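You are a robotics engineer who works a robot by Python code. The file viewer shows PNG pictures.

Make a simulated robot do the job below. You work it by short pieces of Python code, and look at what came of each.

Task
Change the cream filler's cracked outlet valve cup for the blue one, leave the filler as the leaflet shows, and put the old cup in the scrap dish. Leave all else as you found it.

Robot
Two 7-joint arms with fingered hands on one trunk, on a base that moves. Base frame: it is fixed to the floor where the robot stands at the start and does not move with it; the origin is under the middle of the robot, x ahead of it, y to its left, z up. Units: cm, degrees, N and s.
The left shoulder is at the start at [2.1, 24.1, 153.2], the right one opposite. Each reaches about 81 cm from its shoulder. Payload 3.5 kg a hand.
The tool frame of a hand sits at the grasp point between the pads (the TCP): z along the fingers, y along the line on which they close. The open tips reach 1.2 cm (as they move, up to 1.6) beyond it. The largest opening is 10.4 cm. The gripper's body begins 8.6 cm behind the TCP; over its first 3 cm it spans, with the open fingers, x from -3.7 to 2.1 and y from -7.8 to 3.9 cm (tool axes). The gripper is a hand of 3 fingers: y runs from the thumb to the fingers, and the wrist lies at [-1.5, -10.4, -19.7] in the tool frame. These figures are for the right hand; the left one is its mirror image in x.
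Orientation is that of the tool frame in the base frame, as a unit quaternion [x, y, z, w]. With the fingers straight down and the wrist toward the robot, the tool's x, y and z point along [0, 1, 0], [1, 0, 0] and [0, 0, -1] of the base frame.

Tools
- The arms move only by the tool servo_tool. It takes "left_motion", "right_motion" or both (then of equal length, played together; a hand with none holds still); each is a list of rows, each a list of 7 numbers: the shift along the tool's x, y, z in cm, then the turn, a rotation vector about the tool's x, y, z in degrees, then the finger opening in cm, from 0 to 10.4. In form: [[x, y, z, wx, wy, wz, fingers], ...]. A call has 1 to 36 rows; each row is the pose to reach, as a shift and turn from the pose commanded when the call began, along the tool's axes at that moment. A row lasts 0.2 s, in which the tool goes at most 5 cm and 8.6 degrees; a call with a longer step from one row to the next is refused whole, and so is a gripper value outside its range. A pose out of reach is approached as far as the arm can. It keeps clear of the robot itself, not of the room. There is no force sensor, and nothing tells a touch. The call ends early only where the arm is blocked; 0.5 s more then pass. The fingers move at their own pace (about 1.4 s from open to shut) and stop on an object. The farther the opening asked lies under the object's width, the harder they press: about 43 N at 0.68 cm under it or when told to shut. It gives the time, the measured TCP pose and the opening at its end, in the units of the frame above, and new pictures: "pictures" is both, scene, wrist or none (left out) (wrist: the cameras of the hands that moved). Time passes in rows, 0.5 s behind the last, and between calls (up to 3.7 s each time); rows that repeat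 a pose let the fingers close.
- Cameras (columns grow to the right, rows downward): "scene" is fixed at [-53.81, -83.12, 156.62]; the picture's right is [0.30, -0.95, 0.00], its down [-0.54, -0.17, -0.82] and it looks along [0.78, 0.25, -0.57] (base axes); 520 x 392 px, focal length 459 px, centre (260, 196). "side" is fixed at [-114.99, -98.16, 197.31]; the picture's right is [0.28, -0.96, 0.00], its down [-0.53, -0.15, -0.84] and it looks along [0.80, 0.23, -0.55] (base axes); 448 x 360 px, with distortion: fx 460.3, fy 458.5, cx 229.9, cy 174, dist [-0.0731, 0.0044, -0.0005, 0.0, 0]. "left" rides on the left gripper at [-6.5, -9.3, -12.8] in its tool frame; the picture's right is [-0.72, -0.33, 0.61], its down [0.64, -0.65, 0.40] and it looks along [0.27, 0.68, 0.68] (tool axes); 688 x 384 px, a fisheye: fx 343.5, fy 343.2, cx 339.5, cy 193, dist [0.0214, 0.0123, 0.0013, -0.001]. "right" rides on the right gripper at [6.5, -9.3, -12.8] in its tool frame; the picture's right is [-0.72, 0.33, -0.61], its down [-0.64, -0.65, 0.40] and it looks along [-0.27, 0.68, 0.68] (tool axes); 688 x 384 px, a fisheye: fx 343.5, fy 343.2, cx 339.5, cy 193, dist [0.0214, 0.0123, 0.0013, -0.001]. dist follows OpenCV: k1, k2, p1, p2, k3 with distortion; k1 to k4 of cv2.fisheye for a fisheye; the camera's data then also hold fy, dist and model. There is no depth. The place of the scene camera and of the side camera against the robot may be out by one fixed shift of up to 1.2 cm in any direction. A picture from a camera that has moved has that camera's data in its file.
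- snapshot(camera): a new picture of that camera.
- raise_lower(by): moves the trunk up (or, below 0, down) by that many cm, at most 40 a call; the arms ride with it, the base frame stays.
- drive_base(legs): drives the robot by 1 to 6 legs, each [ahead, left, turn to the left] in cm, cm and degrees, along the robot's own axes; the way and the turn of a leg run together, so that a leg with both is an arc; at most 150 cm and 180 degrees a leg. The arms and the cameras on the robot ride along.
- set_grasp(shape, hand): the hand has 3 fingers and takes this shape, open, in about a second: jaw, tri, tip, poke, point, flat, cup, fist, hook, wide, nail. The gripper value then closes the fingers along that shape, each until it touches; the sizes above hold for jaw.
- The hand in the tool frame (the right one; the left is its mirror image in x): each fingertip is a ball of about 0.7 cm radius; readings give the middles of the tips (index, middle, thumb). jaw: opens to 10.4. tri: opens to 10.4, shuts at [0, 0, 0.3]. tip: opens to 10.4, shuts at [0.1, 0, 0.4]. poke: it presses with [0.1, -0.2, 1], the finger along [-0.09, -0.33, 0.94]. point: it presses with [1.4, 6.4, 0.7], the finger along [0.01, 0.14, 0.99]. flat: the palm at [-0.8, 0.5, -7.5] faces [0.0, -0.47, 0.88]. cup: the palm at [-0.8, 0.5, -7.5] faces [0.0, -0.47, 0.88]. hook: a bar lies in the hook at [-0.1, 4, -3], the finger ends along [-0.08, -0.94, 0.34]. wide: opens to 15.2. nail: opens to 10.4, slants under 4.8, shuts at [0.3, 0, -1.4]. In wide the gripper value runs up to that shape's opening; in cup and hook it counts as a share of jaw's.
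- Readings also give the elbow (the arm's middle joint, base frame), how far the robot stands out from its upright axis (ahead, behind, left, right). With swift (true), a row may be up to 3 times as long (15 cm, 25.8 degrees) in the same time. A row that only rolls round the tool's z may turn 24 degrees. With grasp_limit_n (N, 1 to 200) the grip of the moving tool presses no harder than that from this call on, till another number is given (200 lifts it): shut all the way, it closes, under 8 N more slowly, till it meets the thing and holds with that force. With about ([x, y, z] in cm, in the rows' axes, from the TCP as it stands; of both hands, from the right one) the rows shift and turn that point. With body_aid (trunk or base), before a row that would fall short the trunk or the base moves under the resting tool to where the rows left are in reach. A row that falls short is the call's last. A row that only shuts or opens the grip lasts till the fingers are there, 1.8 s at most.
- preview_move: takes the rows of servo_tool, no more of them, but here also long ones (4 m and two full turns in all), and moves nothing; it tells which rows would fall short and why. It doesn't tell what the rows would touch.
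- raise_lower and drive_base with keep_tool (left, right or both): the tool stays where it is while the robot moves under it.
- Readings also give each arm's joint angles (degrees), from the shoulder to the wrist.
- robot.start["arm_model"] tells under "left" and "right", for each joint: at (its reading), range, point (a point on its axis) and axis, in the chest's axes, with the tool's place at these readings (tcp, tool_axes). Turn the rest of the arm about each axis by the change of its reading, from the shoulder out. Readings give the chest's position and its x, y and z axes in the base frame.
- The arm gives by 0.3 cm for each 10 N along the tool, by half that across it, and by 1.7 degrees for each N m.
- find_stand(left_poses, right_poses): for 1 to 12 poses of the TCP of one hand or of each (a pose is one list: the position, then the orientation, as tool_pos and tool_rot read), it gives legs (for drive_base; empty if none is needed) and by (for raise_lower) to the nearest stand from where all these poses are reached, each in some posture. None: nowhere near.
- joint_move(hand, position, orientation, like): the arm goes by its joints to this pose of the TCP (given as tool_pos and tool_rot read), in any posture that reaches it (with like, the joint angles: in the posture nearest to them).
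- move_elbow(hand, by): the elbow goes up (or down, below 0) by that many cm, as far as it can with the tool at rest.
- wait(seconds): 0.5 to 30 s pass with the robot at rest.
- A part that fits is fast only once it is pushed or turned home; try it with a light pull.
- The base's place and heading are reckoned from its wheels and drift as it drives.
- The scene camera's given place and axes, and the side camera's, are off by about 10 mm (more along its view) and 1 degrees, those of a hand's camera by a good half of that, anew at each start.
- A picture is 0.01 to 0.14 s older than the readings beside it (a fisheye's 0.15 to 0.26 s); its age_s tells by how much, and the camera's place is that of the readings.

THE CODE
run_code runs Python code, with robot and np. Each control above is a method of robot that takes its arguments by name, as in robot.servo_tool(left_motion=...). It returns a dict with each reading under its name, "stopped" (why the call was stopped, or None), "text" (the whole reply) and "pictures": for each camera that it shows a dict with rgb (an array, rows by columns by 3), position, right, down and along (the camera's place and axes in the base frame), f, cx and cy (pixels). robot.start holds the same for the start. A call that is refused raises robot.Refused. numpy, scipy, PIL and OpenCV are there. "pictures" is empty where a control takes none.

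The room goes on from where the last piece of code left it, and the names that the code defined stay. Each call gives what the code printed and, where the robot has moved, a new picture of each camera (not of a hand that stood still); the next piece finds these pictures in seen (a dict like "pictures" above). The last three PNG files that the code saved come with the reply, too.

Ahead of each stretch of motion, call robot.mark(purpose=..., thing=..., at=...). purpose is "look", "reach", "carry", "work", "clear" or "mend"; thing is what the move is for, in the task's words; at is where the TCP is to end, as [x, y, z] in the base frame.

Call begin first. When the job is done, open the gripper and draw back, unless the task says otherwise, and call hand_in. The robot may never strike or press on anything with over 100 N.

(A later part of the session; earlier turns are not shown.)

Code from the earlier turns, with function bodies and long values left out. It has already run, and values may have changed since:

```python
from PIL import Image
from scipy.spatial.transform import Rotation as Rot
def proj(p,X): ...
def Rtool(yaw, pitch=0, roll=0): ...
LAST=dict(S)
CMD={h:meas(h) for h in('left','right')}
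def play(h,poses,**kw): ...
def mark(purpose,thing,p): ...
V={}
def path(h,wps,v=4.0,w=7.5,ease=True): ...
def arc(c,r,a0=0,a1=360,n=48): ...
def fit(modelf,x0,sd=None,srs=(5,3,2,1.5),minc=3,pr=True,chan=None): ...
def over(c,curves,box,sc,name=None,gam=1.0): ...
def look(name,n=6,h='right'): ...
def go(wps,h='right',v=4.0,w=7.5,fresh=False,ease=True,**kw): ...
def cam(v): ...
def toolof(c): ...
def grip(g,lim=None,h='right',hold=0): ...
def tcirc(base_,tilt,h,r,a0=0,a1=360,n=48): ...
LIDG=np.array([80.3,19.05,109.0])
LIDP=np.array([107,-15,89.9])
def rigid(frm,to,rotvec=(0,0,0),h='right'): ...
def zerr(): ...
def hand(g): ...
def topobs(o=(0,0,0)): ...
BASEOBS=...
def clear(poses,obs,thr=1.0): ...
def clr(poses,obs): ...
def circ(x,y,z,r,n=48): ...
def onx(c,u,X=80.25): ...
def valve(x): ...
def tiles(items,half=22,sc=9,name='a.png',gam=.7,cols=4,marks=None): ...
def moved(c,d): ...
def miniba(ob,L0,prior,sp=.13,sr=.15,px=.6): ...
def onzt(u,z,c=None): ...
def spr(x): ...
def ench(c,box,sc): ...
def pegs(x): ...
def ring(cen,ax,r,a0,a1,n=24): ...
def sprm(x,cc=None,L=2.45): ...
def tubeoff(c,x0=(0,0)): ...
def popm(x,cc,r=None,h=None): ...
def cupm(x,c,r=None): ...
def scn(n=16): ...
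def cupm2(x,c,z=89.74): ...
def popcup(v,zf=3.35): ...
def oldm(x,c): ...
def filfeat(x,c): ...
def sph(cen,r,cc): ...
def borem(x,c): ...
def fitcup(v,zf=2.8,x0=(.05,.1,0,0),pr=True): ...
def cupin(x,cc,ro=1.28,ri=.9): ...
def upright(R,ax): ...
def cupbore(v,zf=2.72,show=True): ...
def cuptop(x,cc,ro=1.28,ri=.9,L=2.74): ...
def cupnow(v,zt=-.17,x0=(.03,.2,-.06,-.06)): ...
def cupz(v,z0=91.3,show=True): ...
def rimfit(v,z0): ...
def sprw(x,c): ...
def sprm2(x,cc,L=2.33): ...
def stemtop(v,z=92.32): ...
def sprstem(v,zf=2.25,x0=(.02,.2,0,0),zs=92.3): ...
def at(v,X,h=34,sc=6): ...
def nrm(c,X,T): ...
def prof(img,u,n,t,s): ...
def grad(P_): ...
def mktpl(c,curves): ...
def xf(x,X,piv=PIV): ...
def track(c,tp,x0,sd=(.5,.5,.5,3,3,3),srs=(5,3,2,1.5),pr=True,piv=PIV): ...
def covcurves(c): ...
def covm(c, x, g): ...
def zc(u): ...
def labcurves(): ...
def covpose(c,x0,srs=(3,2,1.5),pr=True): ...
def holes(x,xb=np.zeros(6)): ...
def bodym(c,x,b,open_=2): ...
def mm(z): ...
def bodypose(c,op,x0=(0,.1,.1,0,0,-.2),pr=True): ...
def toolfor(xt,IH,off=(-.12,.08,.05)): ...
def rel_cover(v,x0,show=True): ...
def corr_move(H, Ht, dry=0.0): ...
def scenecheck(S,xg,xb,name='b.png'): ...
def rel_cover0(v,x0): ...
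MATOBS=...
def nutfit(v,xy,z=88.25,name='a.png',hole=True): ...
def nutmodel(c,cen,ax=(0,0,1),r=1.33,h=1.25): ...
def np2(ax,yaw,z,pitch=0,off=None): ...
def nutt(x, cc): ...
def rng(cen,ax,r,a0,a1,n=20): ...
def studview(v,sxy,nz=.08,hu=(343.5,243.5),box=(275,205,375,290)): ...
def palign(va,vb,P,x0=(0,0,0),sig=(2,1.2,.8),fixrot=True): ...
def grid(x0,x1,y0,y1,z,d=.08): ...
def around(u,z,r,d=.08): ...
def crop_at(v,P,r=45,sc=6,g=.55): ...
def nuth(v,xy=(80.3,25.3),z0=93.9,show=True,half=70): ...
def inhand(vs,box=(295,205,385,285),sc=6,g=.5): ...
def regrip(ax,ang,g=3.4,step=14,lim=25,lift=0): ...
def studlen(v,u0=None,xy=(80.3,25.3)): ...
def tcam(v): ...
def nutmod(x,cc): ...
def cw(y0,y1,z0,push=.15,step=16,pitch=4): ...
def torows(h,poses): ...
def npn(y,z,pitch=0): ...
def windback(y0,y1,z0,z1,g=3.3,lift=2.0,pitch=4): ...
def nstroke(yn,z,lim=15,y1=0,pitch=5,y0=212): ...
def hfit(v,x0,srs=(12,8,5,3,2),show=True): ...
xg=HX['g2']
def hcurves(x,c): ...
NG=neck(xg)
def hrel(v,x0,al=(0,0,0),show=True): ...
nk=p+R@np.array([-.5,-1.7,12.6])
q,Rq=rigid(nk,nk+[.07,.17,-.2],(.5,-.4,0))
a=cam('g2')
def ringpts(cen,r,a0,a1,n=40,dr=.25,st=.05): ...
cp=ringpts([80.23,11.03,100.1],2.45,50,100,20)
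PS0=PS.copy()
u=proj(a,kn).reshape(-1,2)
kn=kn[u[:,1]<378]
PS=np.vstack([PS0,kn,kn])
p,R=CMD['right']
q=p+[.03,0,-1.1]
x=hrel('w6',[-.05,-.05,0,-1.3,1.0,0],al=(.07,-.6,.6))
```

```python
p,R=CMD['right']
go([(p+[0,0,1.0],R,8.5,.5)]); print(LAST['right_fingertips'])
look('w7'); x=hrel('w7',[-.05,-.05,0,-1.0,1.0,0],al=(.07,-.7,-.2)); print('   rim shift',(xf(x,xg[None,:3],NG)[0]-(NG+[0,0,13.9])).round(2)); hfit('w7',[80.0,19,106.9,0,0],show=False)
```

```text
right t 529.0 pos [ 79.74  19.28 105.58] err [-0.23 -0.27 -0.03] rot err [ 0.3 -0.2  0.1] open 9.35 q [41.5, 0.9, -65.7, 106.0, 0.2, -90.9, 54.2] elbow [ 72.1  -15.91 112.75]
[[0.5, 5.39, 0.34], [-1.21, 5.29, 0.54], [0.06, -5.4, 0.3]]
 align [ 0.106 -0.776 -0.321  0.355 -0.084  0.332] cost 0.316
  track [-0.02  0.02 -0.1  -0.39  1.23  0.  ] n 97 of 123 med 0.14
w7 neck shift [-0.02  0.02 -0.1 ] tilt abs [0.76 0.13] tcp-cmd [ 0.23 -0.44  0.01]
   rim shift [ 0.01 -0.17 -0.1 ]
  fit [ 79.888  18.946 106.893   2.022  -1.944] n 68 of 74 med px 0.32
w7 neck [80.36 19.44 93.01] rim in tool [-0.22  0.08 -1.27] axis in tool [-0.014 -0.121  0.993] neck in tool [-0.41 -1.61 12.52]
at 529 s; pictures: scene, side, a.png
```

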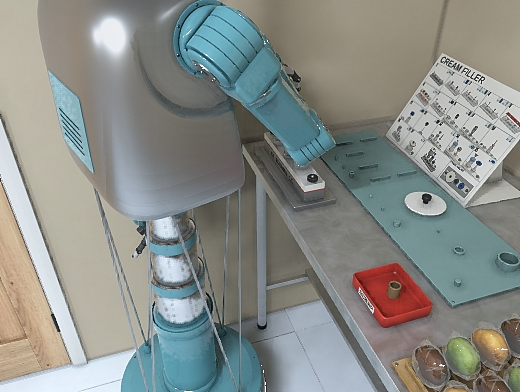

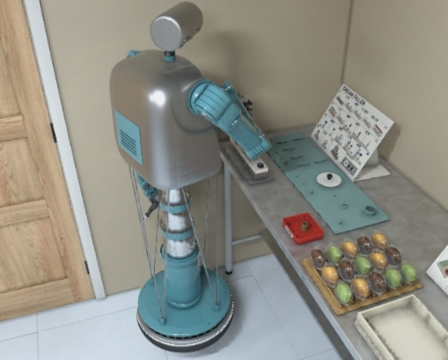

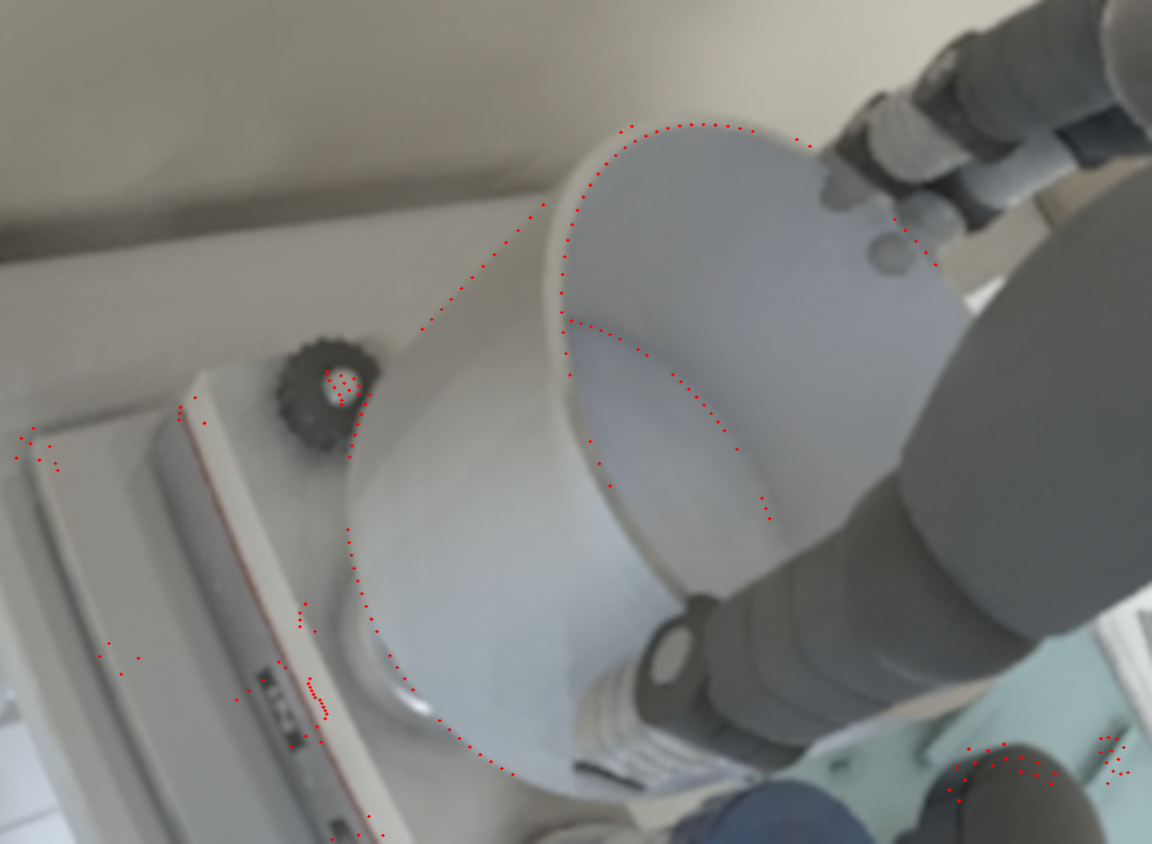

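```python
p,R=CMD['right']; p=p+[0,0,-.33]
mark('clear','hopper',p+[0,0,5])
play('right',[(p,R,8.5),(p,R,12.3)]); look('w8'); print(LAST['right_opening'])
x=hrel('w8',[-.05,-.05,0,-1.0,1.0,0],al=(.07,-.7,0),show=False); print('   rim shift',(xf(x,xg[None,:3],NG)[0]-(NG+[0,0,13.9])).round(2))
print(LIDG,LIDP,[(k,(V[k]['cmd'][0]).round(2).tolist(),round(V[k]['open'],1)) for k in V if 'cmd' in V[k] and (np.linalg.norm(V[k]['cmd'][0]-LIDG)<4 or np.linalg.norm(V[k]['cmd'][0]-LIDP)<7)])
RL=Rtool(5); HOBS=[('hop',80.2,19.05,100,106.8,5.05)]
w=[(p+[0,0,2.2],R,12.3,1.5),(p+[.5,0,4.6],R,11.5,2),([91,15,109.5],Rtool(28,4),8),([102,-9,101],Rtool(10),5),(np.array(LIDP)+[-.3,0,4.5],RL,4.6),(np.array(LIDP)+[0,0,3],RL,4.6,2)]
ps=path('right',w); clear(ps,topobs()+HOBS+BASEOBS[:2]+MATOBS,2.0)
print(robot.preview_move(right_motion=torows('right',ps))['text'][:100])
```

```text
right t 530.7 pos [ 79.82  19.41 105.48] err [-0.15 -0.13  0.2 ] rot err [ 0.5 -0.2  0.2] open 12.42 q [41.3, 1.0, -65.7, 105.9, 0.1, -90.4, 54.3] elbow [ 72.1  -16.   112.73]
12.42
 align [ 0.163 -0.77  -0.137  0.488  0.019  0.329] cost 0.343
  track [-0.01 -0.   -0.13 -0.44  1.36  0.  ] n 95 of 123 med 0.19
w8 neck shift [-0.01 -0.   -0.13] tilt abs [0.7  0.26] tcp-cmd [ 0.27 -0.41  0.18]
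   rim shift [ 0.05 -0.17 -0.13]
[ 80.3   19.05 109.  ] [107.  -15.   89.9] [('d1', [80.2, 18.7, 112.5], 13.1), ('d2', [80.0, 18.97, 105.6], 12.7), ('d3', [80.0, 18.97, 105.6], 9.3), ('d4', [80.0, 18.97, 106.4], 9.3), ('d5', [80.0, 18.97, 107.0], 6.4), ('d6', [81.58, 20.33, 107.03], 7.6), ('e1', [80.05, 19.0, 109.0], 4.6), ('e2', [80.3, 19.05, 109.0], 1.8), ('e3', [80.3, 19.05, 111.5], 1.7), ('f1', [107.0, -15.0, 89.9], 1.7), ('f2', [107.0, -15.0, 93.9], 4.5), ('g1', [80.0, 18.8, 110.5], 12.5), ('g2', [79.98, 18.87, 105.35], 9.1), ('g3', [79.98, 18.87, 106.05], 9.1), ('g4', [79.98, 18.87, 106.4], 9.7), ('g5', [79.98, 18.87, 109.0], 9.7), ('w3', [80.0, 19.1, 108.4], 9.4), ('w4', [79.96, 19.49, 106.81], 9.4), ('w5', [79.94, 19.54, 105.71], 9.3), ('w7', [79.97, 19.54, 105.61], 9.3), ('w8', [79.97, 19.54, 105.28], 12.4)]
clearance {'hop': (0.42, 0, [0.1, -6.2, -2.0]), 'lidk': (1.53, 18, [0.0, -3.0, 0.3])} rows 19
every row is in reach
right fingertips at the last pose, as now bent (base frame): [[56.0, -99.9, 93
at 531 s; pictures: scene, right, side
```

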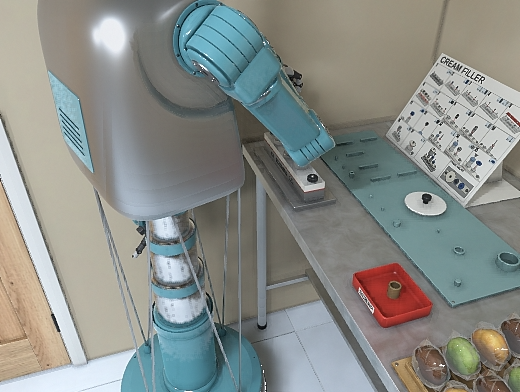

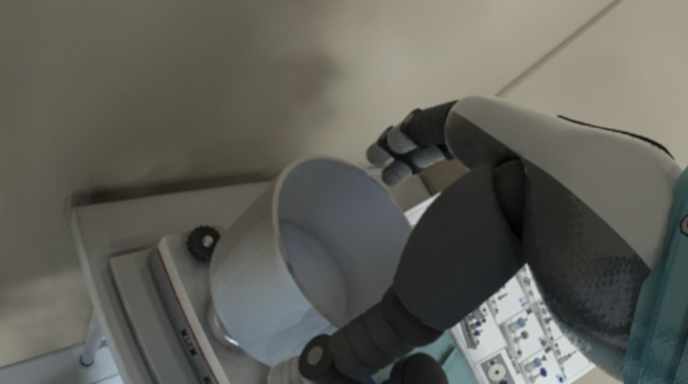

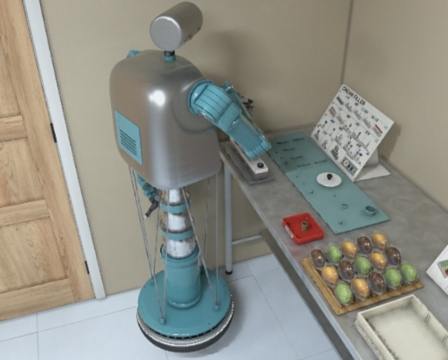

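```python
w=w[:-1]; w[-1]=(np.array(LIDP)+[0,0,4.0],RL,4.6)
mark('reach','hopper lid',LIDP)
go(w); print(LAST['right_fingertips'])
look('x1')
ims=[np.array(Image.fromarray((255*(cam(v)['rgb']/255.)**.7).astype(np.uint8)).crop((160,130,460,384)).resize((750,635),Image.BICUBIC)) for v in('f2','x1','e1','e2')]
Image.fromarray(np.vstack([np.hstack(ims[:2]),np.hstack(ims[2:])])).save('a.png')
```

```text
right t 534.5 pos [106.92 -14.94  94.18] err [-0.08  0.06  0.28] rot err [ 0.5 -0.   0.4] open 4.66 q [35.0, 33.9, -34.5, 79.0, 22.0, -62.0, 39.2] elbow [ 73.83 -34.02 114.7 ]
[[0.67, 3.01, 0.39], [-1.09, 2.95, 0.45], [0.04, -3.1, 0.31]]
at 535 s; pictures: scene, right, side, a.png
```

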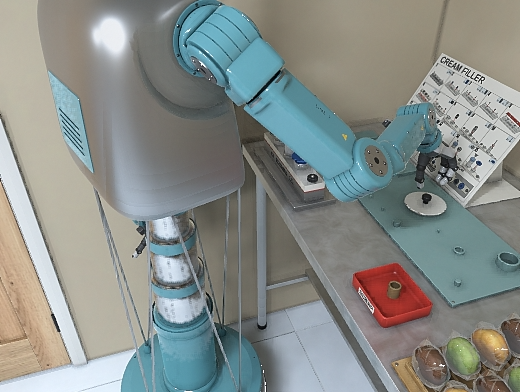

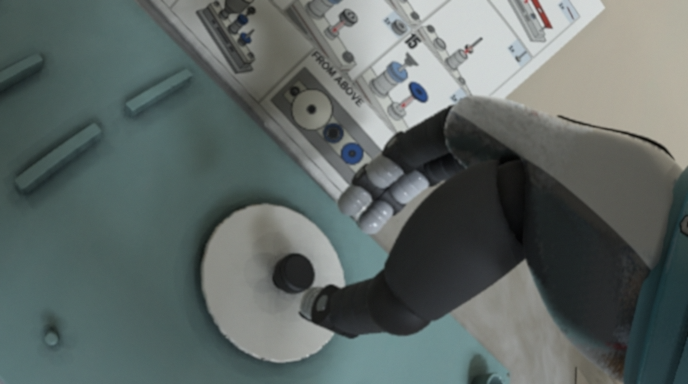

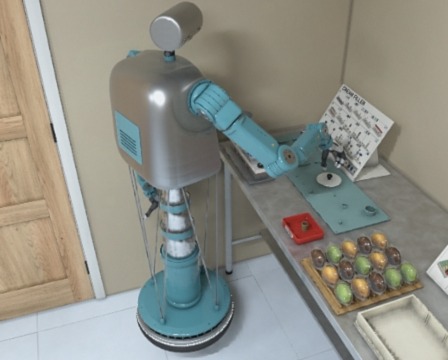

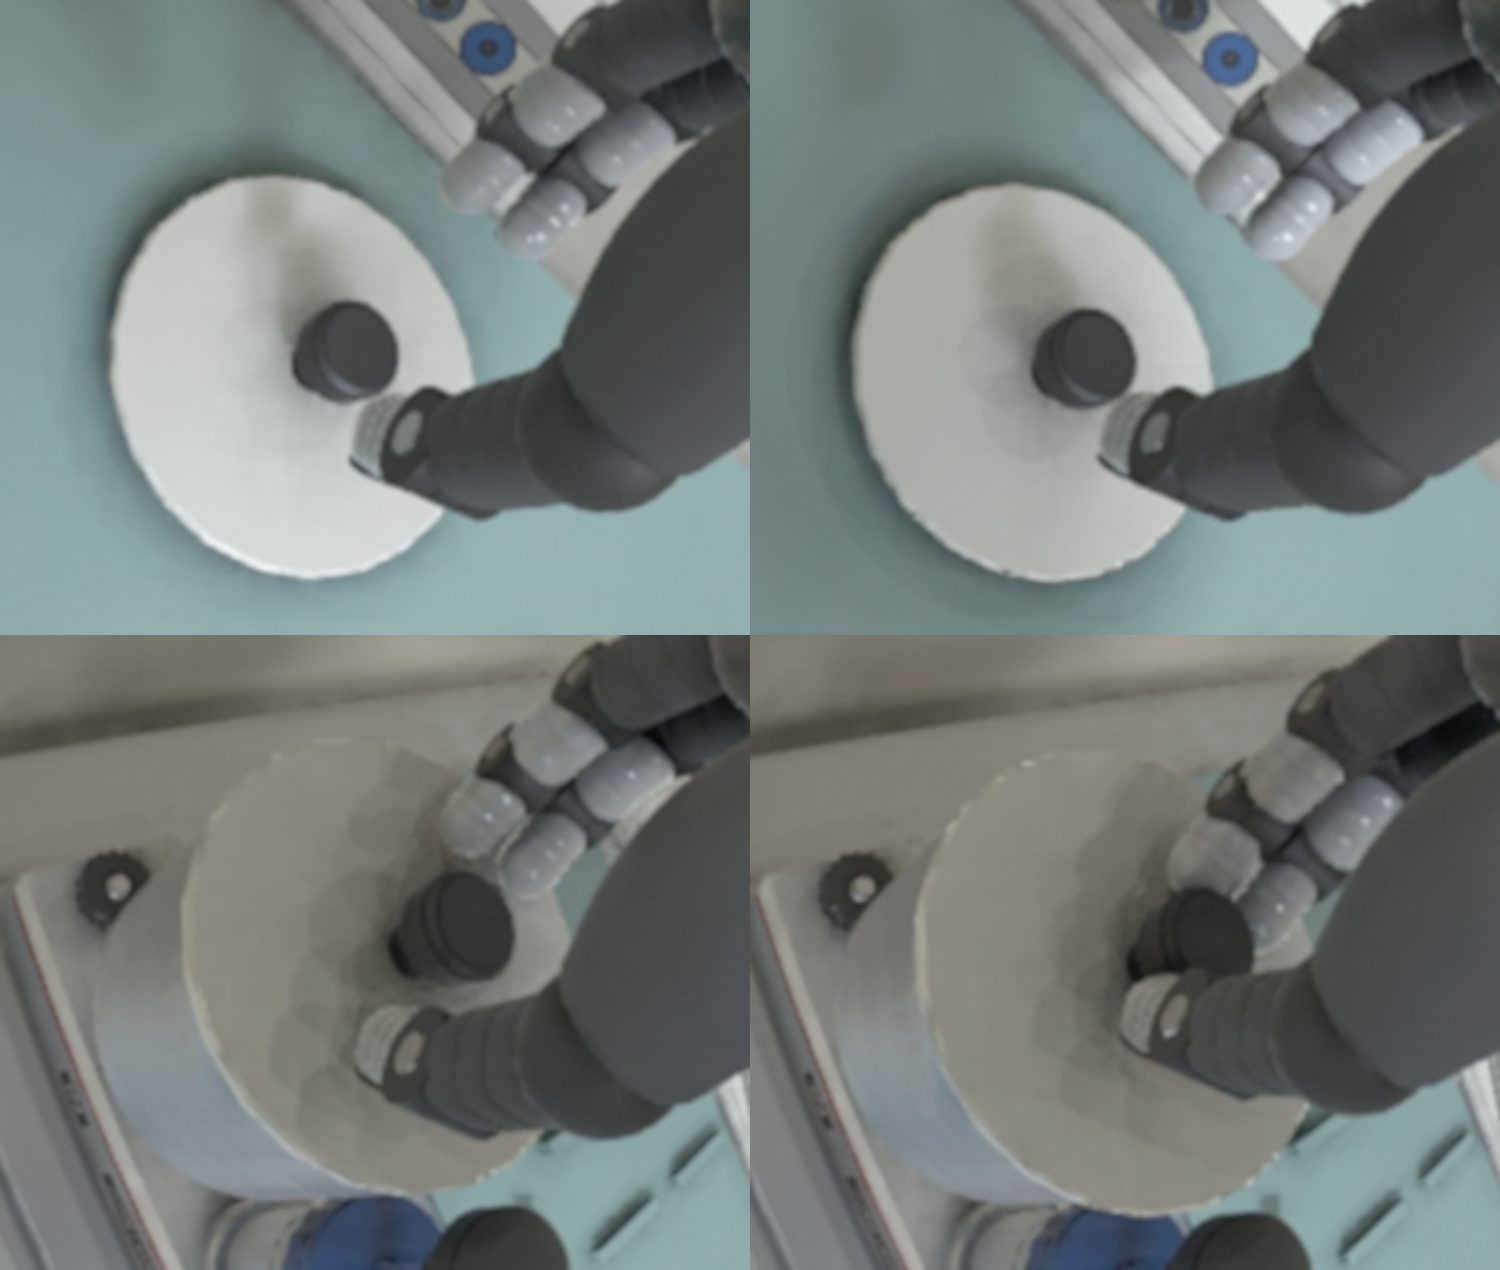

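```python
def lidfit(v,x0,show=False,a0=-150,a1=40,sd=(1,1,1,3,3)):
    c=cam(v)
    def m(x):
        d=c['position']-x[:3]; an=np.degrees(np.arctan2(d[1],d[0]))
        return [(c,*tcirc(x[:3],x[3:5],0,RLID,an+a0,an+a1,60)),(c,*tcirc(x[:3],x[3:5],HK,1.17,an+160,an+290,20))]
    x=fit(m,x0,sd,srs=(10,6,4,2.5,1.5),minc=2); p,R=toolof(c); ax=Rot.from_rotvec(np.radians([*x[3:5],0])).apply([0,0,-1])
    print(v,'lid in tool',(R.T@(x[:3]-p)).round(2),'axis',(R.T@ax).round(3),'tcp-cmd',(p-V[v]['cmd'][0]).round(2))
    return x,over(c,[k[1] for k in m(x)],np.array([160,130,460,384]),2.2,None,.7)
RLID=5.05; HK=2.45
ims=[]
for v,x0 in(('f2',[106.8,-15.3,88.1,0,0]),('x1',[106.8,-15.3,88.1,0,0]),('e1',[80.2,19,107.05,0,0]),('e2',[80.2,19,107.05,0,0]),('e3',[80.2,19,109.5,0,0]),('f1',[106.8,-15.3,88.1,0,0])):
    x,im=lidfit(v,x0); ims.append(im)
Image.fromarray(np.vstack([np.hstack(ims[:3]),np.hstack(ims[3:])])).save('a.png')
```

```text
fit [106.851 -15.065  87.671   1.291  -3.883] n 78 of 80 med px 0.19
f2 lid in tool [-0.04  0.07  6.18] axis [0.015 0.07  0.997] tcp-cmd [-0.22 -0.04 -0.05]
  fit [106.947 -14.953  87.593   1.377  -3.62 ] n 79 of 80 med px 0.19
x1 lid in tool [-0.03 -0.05  6.6 ] axis [0.009 0.064 0.998] tcp-cmd [-0.01  0.02  0.29]
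  fit [ 80.381  19.232 106.82    3.475  -1.257] n 68 of 80 med px 0.26
e1 lid in tool [-0.05  0.35  2.22] axis [0.034 0.058 0.998] tcp-cmd [0.03 0.07 0.04]
  fit [ 80.137  18.939 106.824   3.337  -1.565] n 72 of 80 med px 0.35
e2 lid in tool [ 0.04 -0.14  2.24] axis [0.029 0.062 0.998] tcp-cmd [-0.01 -0.06  0.06]
  fit [ 80.168  19.053 109.424   2.13   -1.556] n 63 of 80 med px 0.26
e3 lid in tool [-0.01 -0.18  2.17] axis [0.011 0.049 0.999] tcp-cmd [0.02 0.12 0.09]
  fit [106.899 -15.179  87.732   1.203  -2.5  ] n 77 of 80 med px 0.33
f1 lid in tool [-0.06 -0.03  2.28] axis [0.014 0.045 0.999] tcp-cmd [-0.08 -0.12  0.12]
at 535 s; pictures: a.png
```

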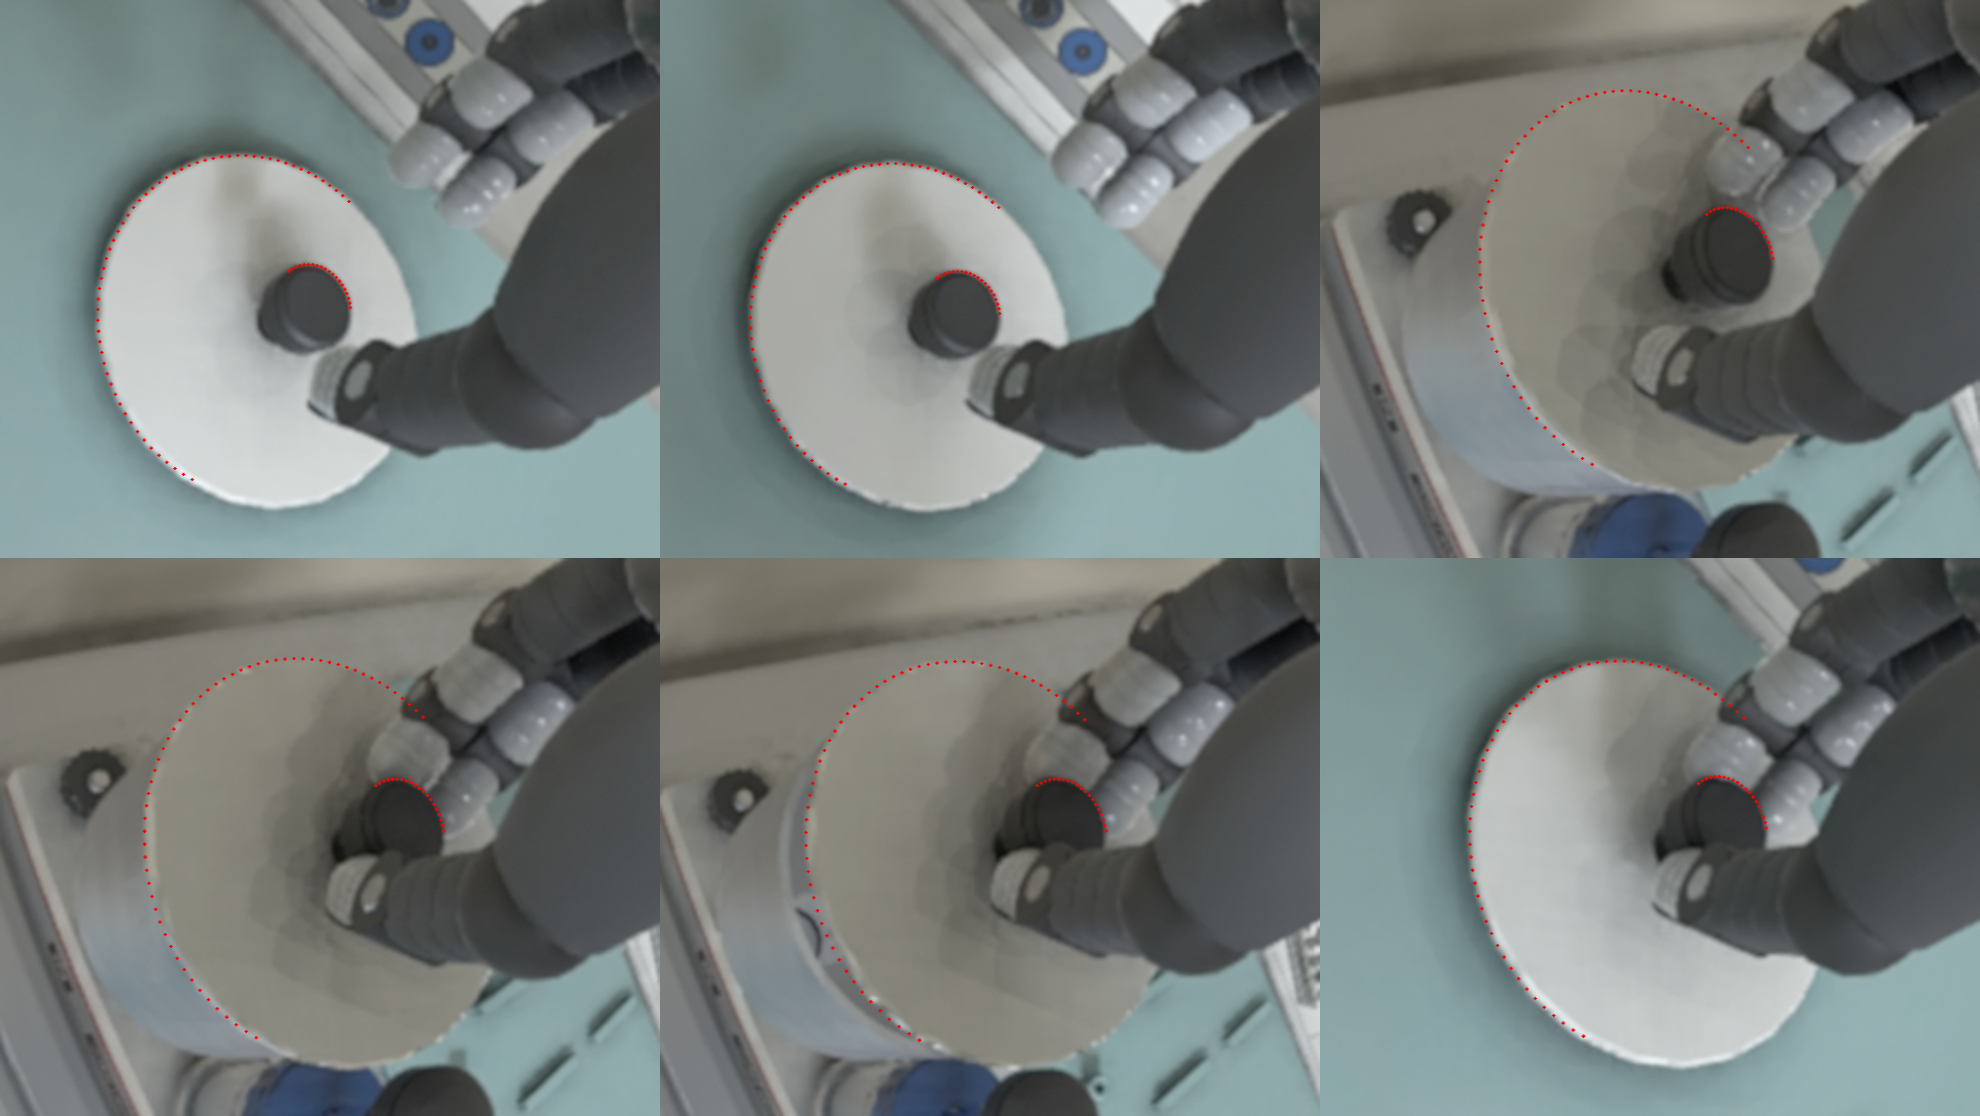

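```python
pl=np.array([106.98,-15.0,89.58])
go([(pl+[0,0,1.5],RL,4.0,2),(pl,RL,3.8,1.2)])
grip(0,15,hold=2); print(LAST['right_fingertips'],LAST['right_opening']); look('x2'); x,im=lidfit('x2',[106.9,-15,87.7,1.2,-3])
R35=Rtool(35); pt=np.array([80.2,19.4,110.5])
w=[(pl+[0,0,2.5],RL,0,1.6),([103.5,-12,100],Rtool(10),0),([97,4,109.5],Rtool(24),0),([88,17,112],Rtool(33),0),([82,19.3,111.5],R35,0,2.8),(pt,R35,0,1.5)]
ps=path('right',w); t=robot.preview_move(right_motion=torows('right',ps))['text']; print(t[:200])
if t.startswith('every row') and 1.2<LAST['right_opening']<2.6:
    mark('carry','hopper lid',pt+[0,0,-1.7])
    play('right',ps); print(LAST['right_fingertips'],LAST['right_opening']); look('x3')
    x,im=lidfit('x3',[80.2,19.1,108.5,2,-1.5])
    ims=[np.array(Image.fromarray((255*(cam(v)['rgb']/255.)**.7).astype(np.uint8)).crop((120,130,460,384)).resize((850,635),Image.BICUBIC)) for v in('e3','x3')]
    Image.fromarray(np.hstack(ims)).save('a.png')
```

```text
right t 536.0 pos [106.96 -15.    89.62] err [-0.02  0.    0.04] rot err [ 0.5 -0.   0.4] open 3.78 q [33.8, 30.6, -35.5, 71.0, 19.3, -54.6, 38.9] elbow [ 73.22 -32.2  113.73]
right t 537.7 pos [106.98 -14.97  89.66] err [-0.    0.03  0.08] rot err [ 0.5 -0.   0.4] open 1.57 q [33.8, 30.7, -35.4, 71.0, 19.3, -54.6, 38.9] elbow [ 73.22 -32.2  113.73]
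[[0.52, 1.2, 0.44], [-1.09, 1.33, 0.36], [0.04, -1.96, 0.26]] 1.57
  fit [107.031 -15.1    87.557   2.64   -2.619] n 76 of 80 med px 0.32
x2 lid in tool [-0.1  -0.08  2.19] axis [0.033 0.048 0.998] tcp-cmd [ 0.12 -0.01  0.17]
every row is in reach
right fingertips at the last pose, as now bent (base frame): [[64.1, -53.0, 110.3], [63.6, -54.7, 110.5], [60.9, -52.6, 110.4]]
right t 542.1 pos [ 79.84  19.34 110.78] err [-0.36 -0.06  0.28] rot err [ 0.2 -0.2  0.2] open 1.29 q [56.5, -1.4, -64.9, 102.4, 20.4, -101.1, 57.4] elbow [ 76.59 -12.89 118.62]
[[0.44, 1.32, 0.5], [-1.09, 1.33, 0.36], [0.06, -1.81, 0.32]] 1.29
  fit [ 7.98430e+01  1.90430e+01  1.08676e+02  4.60000e-02 -9.35000e-01] n 70 of 80 med px 0.31
x3 lid in tool [-0.15 -0.24  2.14] axis [-0.01   0.009  1.   ] tcp-cmd [-0.26 -0.11  0.32]
at 542 s; pictures: scene, right, side, a.png
```

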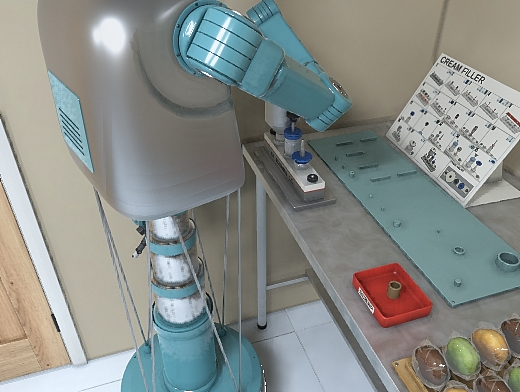

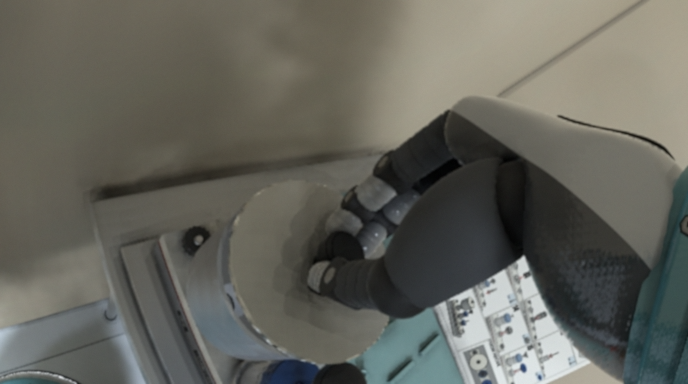

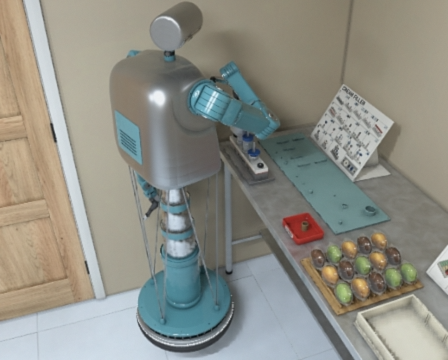

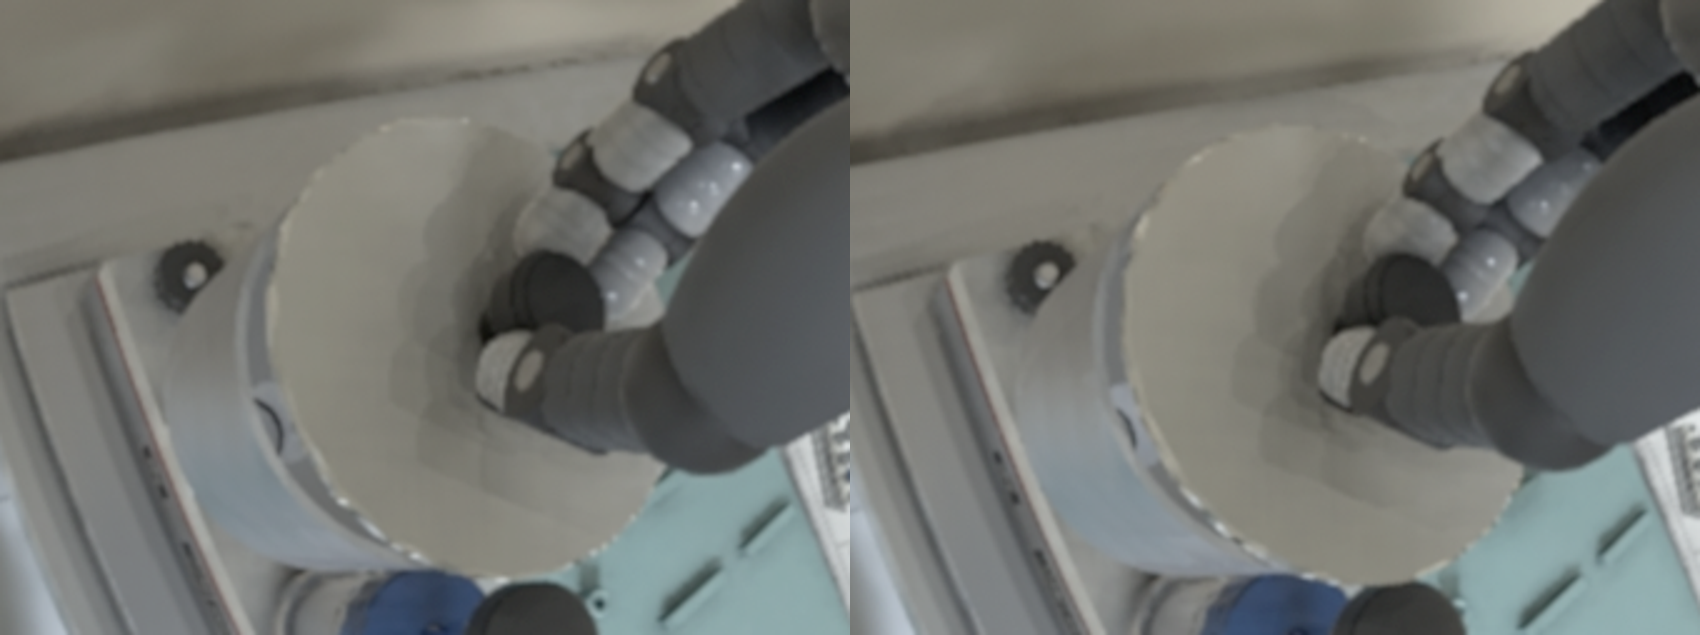

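```python
a=cam('e3')
def hopnear(c,x,z=106.7):
    d=c['position'][:2]-x[:2]; an=np.degrees(np.arctan2(d[1],d[0]))
    return [(c,*arc([x[0],x[1],z],4.8,an-50,an+35,30)),(c,*arc([x[0],x[1],z-6.6],5.03,an-50,an+35,30))]
PE=np.vstack([around([198,239],94.1,.5,.05),around([124,246],87.3,.8,.1),around([184,323],88.8,1.3,.1),around([198,360],88.8,1.0,.1),around([160,240],90.6,.5,.08),around([427,338],87.5,1.5,.15),around([398,368],87.5,1.5,.15),ringpts([80.21,11,105.45],1.85,30,110)])
u=proj(a,PE).reshape(-1,2); PE=PE[u[:,1]<378]
b=palign('e3','x3',PE,x0=(-.2,-.1,.2)); V['x3']['fix']=b
ims=[]
for v,x0 in(('e3',[80.2,19,109.4,2,-1.5]),('x3',[80,19,108.7,1,-1.5])):
    c=cam(v); h=fit(lambda x:hopnear(c,x),[80.25,19.05],[.5,.5],srs=(4,3,2,1.5),minc=2); x,im=lidfit(v,x0); print('  lid-hopper',(x[:2]-h).round(2),'z',x[2].round(2))
    ims.append(over(c,[k[1] for k in hopnear(c,h)]+[tcirc(x[:3],x[3:5],0,RLID)[0]],np.array([160,160,420,384]),3.2,None,.7))
Image.fromarray(np.hstack(ims)).save('a.png')
```

```text
align [ 0.083 -0.711  0.037  0.981 -0.439  0.09 ] cost 0.239
  fit [80.471 19.083] n 52 of 60 med px 0.12
  fit [ 80.163  19.055 109.425   2.186  -1.387] n 64 of 80 med px 0.28
e3 lid in tool [-0.01 -0.18  2.17] axis [0.014 0.047 0.999] tcp-cmd [0.02 0.12 0.09]
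  lid-hopper [-0.31 -0.03] z 109.43
  fit [80.408 19.014] n 52 of 60 med px 0.26
  fit [ 80.323  18.813 108.569   0.834  -1.573] n 71 of 80 med px 0.33
x3 lid in tool [-0.17 -0.22  2.15] axis [-0.017  0.02   1.   ] tcp-cmd [ 0.2  -0.36  0.22]
  lid-hopper [-0.08 -0.2 ] z 108.57
at 542 s; pictures: a.png
```

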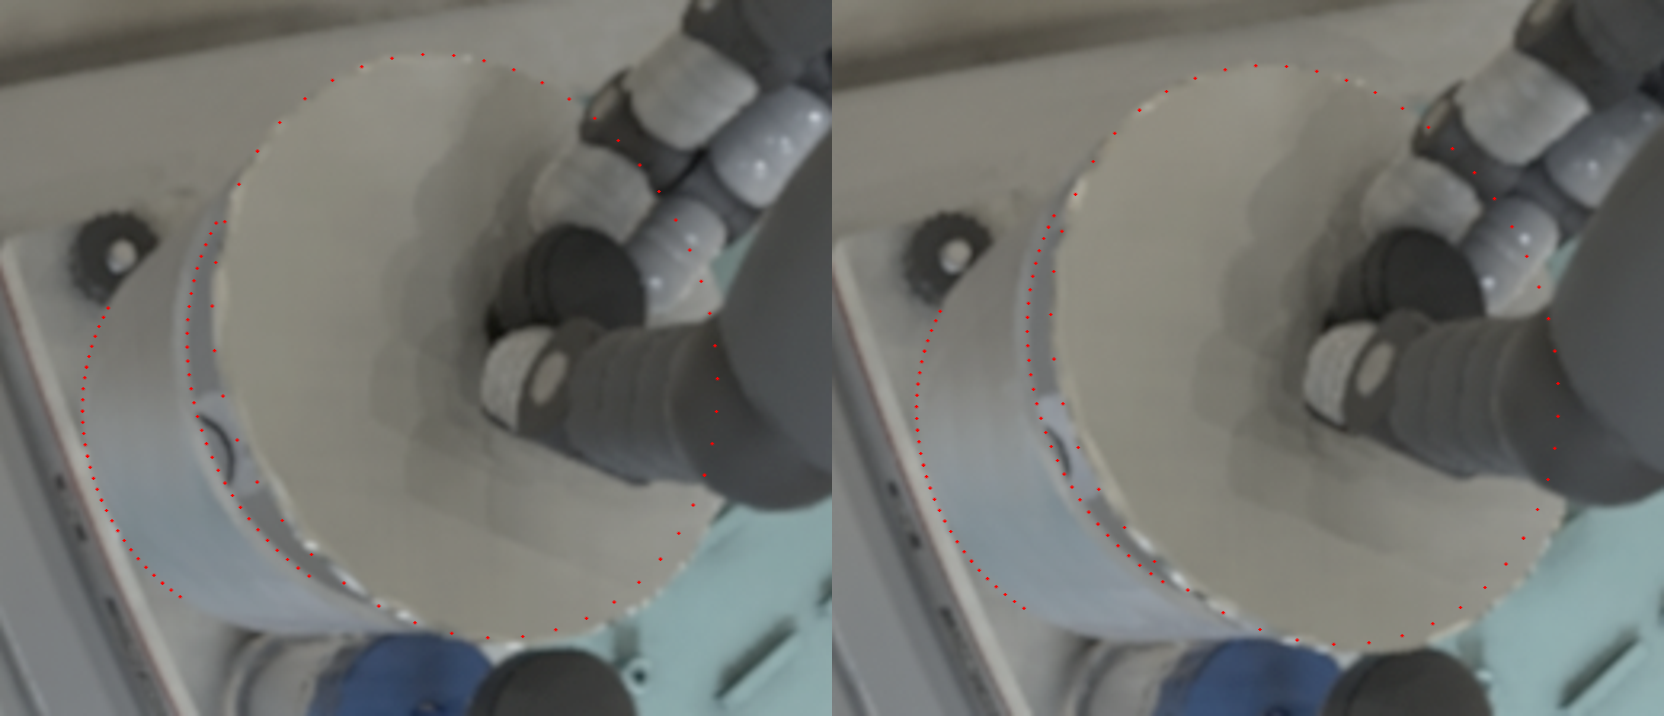

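```python
def lidrel(v,x0):
    c=cam(v); h=fit(lambda x:hopnear(c,x)[1:],[80.35,19.05],[.5,.5],srs=(4,3,2,1.5),minc=2,pr=False); x,im=lidfit(v,x0); print('  ',v,'lid-hopper',(x[:2]-h).round(2),'z',x[2].round(2)); return x[:2]-h,x
r1,_=lidrel('e1',[80.3,19.2,106.8,3,-1.3]); r2,_=lidrel('e2',[80.1,19,106.8,3,-1.3]); r3,_=lidrel('e3',[80.1,19,109.4,2,-1.3]); r4,x4=lidrel('x3',[80.3,18.8,108.6,1,-1.5])
```

```text
fit [ 80.383  19.234 106.819   3.523  -1.271] n 69 of 80 med px 0.25
e1 lid in tool [-0.04  0.35  2.22] axis [0.034 0.059 0.998] tcp-cmd [0.03 0.07 0.04]
   e1 lid-hopper [-0.03  0.19] z 106.82
  fit [ 80.144  18.941 106.819   3.291  -1.695] n 72 of 80 med px 0.34
e2 lid in tool [ 0.04 -0.13  2.24] axis [0.027 0.063 0.998] tcp-cmd [-0.01 -0.06  0.06]
   e2 lid-hopper [-0.06  0.2 ] z 106.82
  fit [ 80.163  19.055 109.425   2.192  -1.383] n 64 of 80 med px 0.27
e3 lid in tool [-0.01 -0.19  2.17] axis [0.014 0.047 0.999] tcp-cmd [0.02 0.12 0.09]
   e3 lid-hopper [0.06 0.39] z 109.43
  fit [ 80.329  18.811 108.567   0.781  -1.697] n 71 of 80 med px 0.31
x3 lid in tool [-0.17 -0.21  2.15] axis [-0.019  0.021  1.   ] tcp-cmd [ 0.2  -0.36  0.22]
   x3 lid-hopper [-0.06 -0.2 ] z 108.57
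at 542 s; pictures: none, as the robot has not moved
```

```python
p,R=CMD['right']
q=p+[0,.33,-.45]
go([(q,R,0,.5),(q+[0,0,-.9],R,0,.35)]); print(LAST['right_fingertips']); look('x4')
b=palign('e3','x4',PE,x0=(.08,-.7,.1)); V['x4']['fix']=b
r,x=lidrel('x4',[80.3,19.15,107.2,1,-1.5])
ims=[np.array(Image.fromarray((255*(cam(v)['rgb']/255.)**.7).astype(np.uint8)).crop((120,130,460,384)).resize((850,635),Image.BICUBIC)) for v in('e2','x4')]
Image.fromarray(np.hstack(ims)).save('a.png')
```

```text
right t 544.0 pos [ 80.01  19.56 109.45] err [-0.19 -0.17  0.3 ] rot err [ 0.2 -0.2  0.2] open 1.34 q [55.3, -1.3, -65.9, 101.1, 19.3, -99.1, 57.5] elbow [ 76.07 -13.48 117.99]
[[0.44, 1.32, 0.5], [-1.09, 1.33, 0.36], [0.06, -1.78, 0.3]]
 align [ 0.024 -0.688  0.083  0.515 -0.425  0.231] cost 0.264
  fit [ 80.273  19.091 107.263   0.767  -1.105] n 76 of 80 med px 0.27
x4 lid in tool [-0.16 -0.2   2.15] axis [-0.007  0.018  1.   ] tcp-cmd [ 0.14 -0.41  0.26]
   x4 lid-hopper [-0.09  0.07] z 107.26
at 544 s; pictures: scene, right, side, a.png
```

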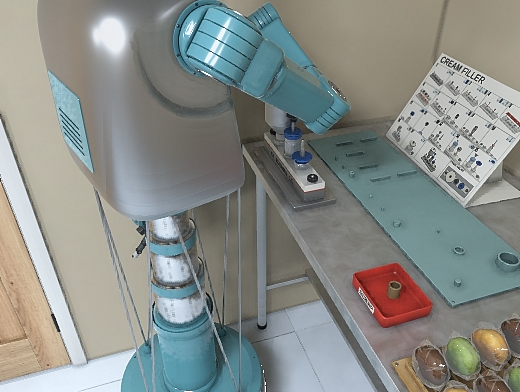

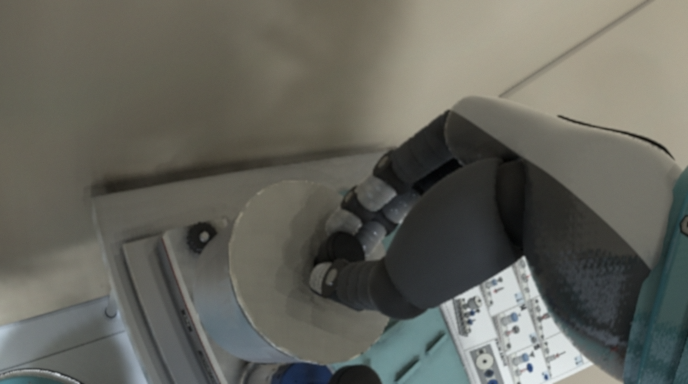

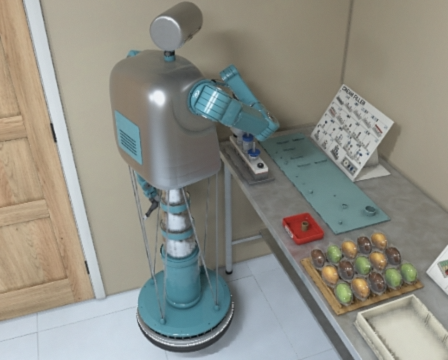

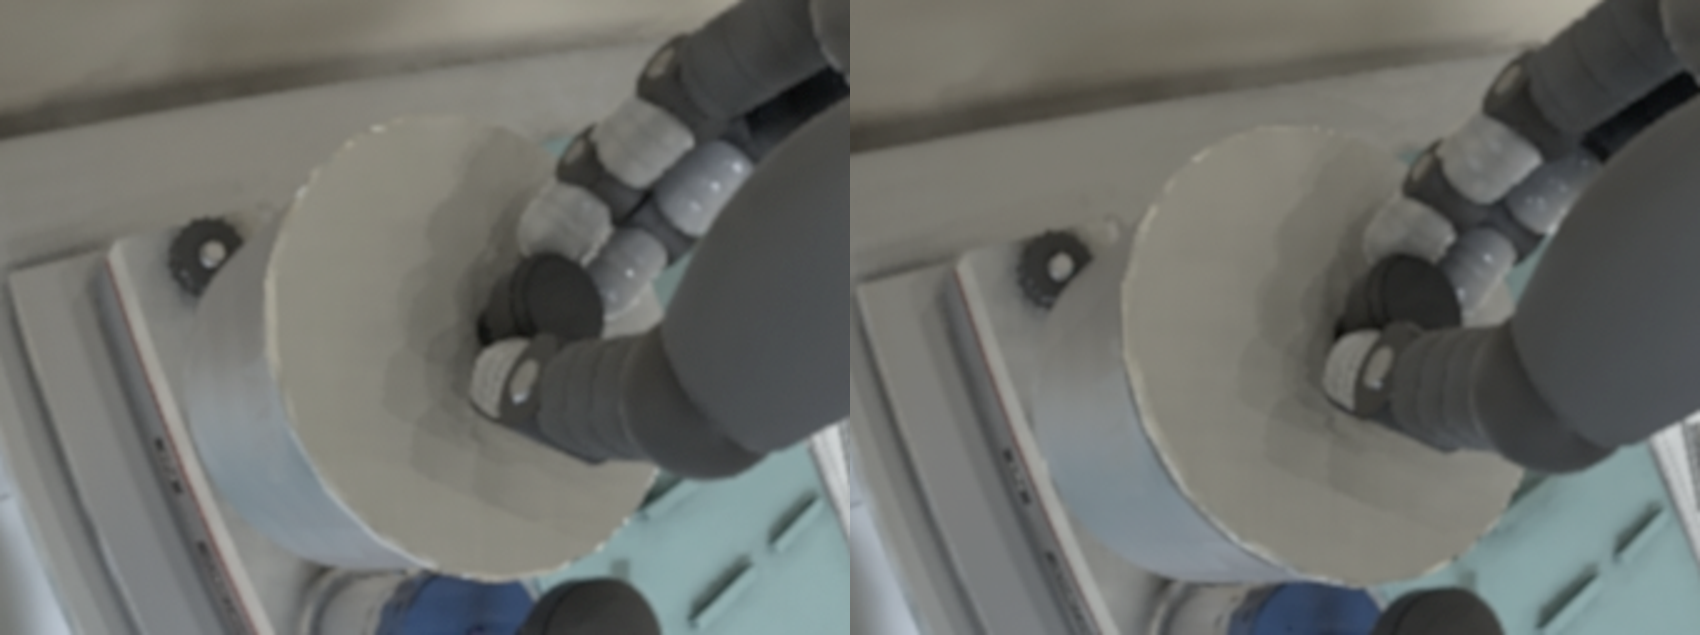

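```python
p,R=CMD['right']; lc=p+R@np.array([-.16,-.2,2.15])
q,Rq=rigid(lc,lc+[.03,.06,-.68],(2.0,-.3,0))
go([(q,Rq,0,.3)]); print(LAST['right_fingertips']); look('x5')
b=palign('e3','x5',PE,x0=(.02,-.7,.3)); V['x5']['fix']=b
r,x=lidrel('x5',[80.3,19.15,106.8,3,-1.5])
ims=[np.array(Image.fromarray((255*(cam(v)['rgb']/255.)**.7).astype(np.uint8)).crop((120,130,460,384)).resize((850,635),Image.BICUBIC)) for v in('e2','x5')]
Image.fromarray(np.hstack(ims)).save('a.png')
```

```text
right t 545.2 pos [ 80.04  19.53 108.91] err [-0.18 -0.18  0.43] rot err [ 0.3 -0.4  0.3] open 1.37 q [53.9, -0.1, -66.2, 102.4, 17.8, -96.8, 58.3] elbow [ 76.13 -14.15 117.75]
[[0.44, 1.32, 0.5], [-1.09, 1.33, 0.36], [0.06, -1.78, 0.3]]
 align [-0.007 -0.602  0.187  0.677 -0.564  0.101] cost 0.311
  fit [ 80.356  19.3   106.685   4.03   -2.129] n 66 of 80 med px 0.3
x5 lid in tool [-0.15 -0.13  2.19] axis [0.003 0.037 0.999] tcp-cmd [ 0.14 -0.32  0.4 ]
   x5 lid-hopper [-0.02  0.28] z 106.69
at 545 s; pictures: scene, right, side, a.png
```

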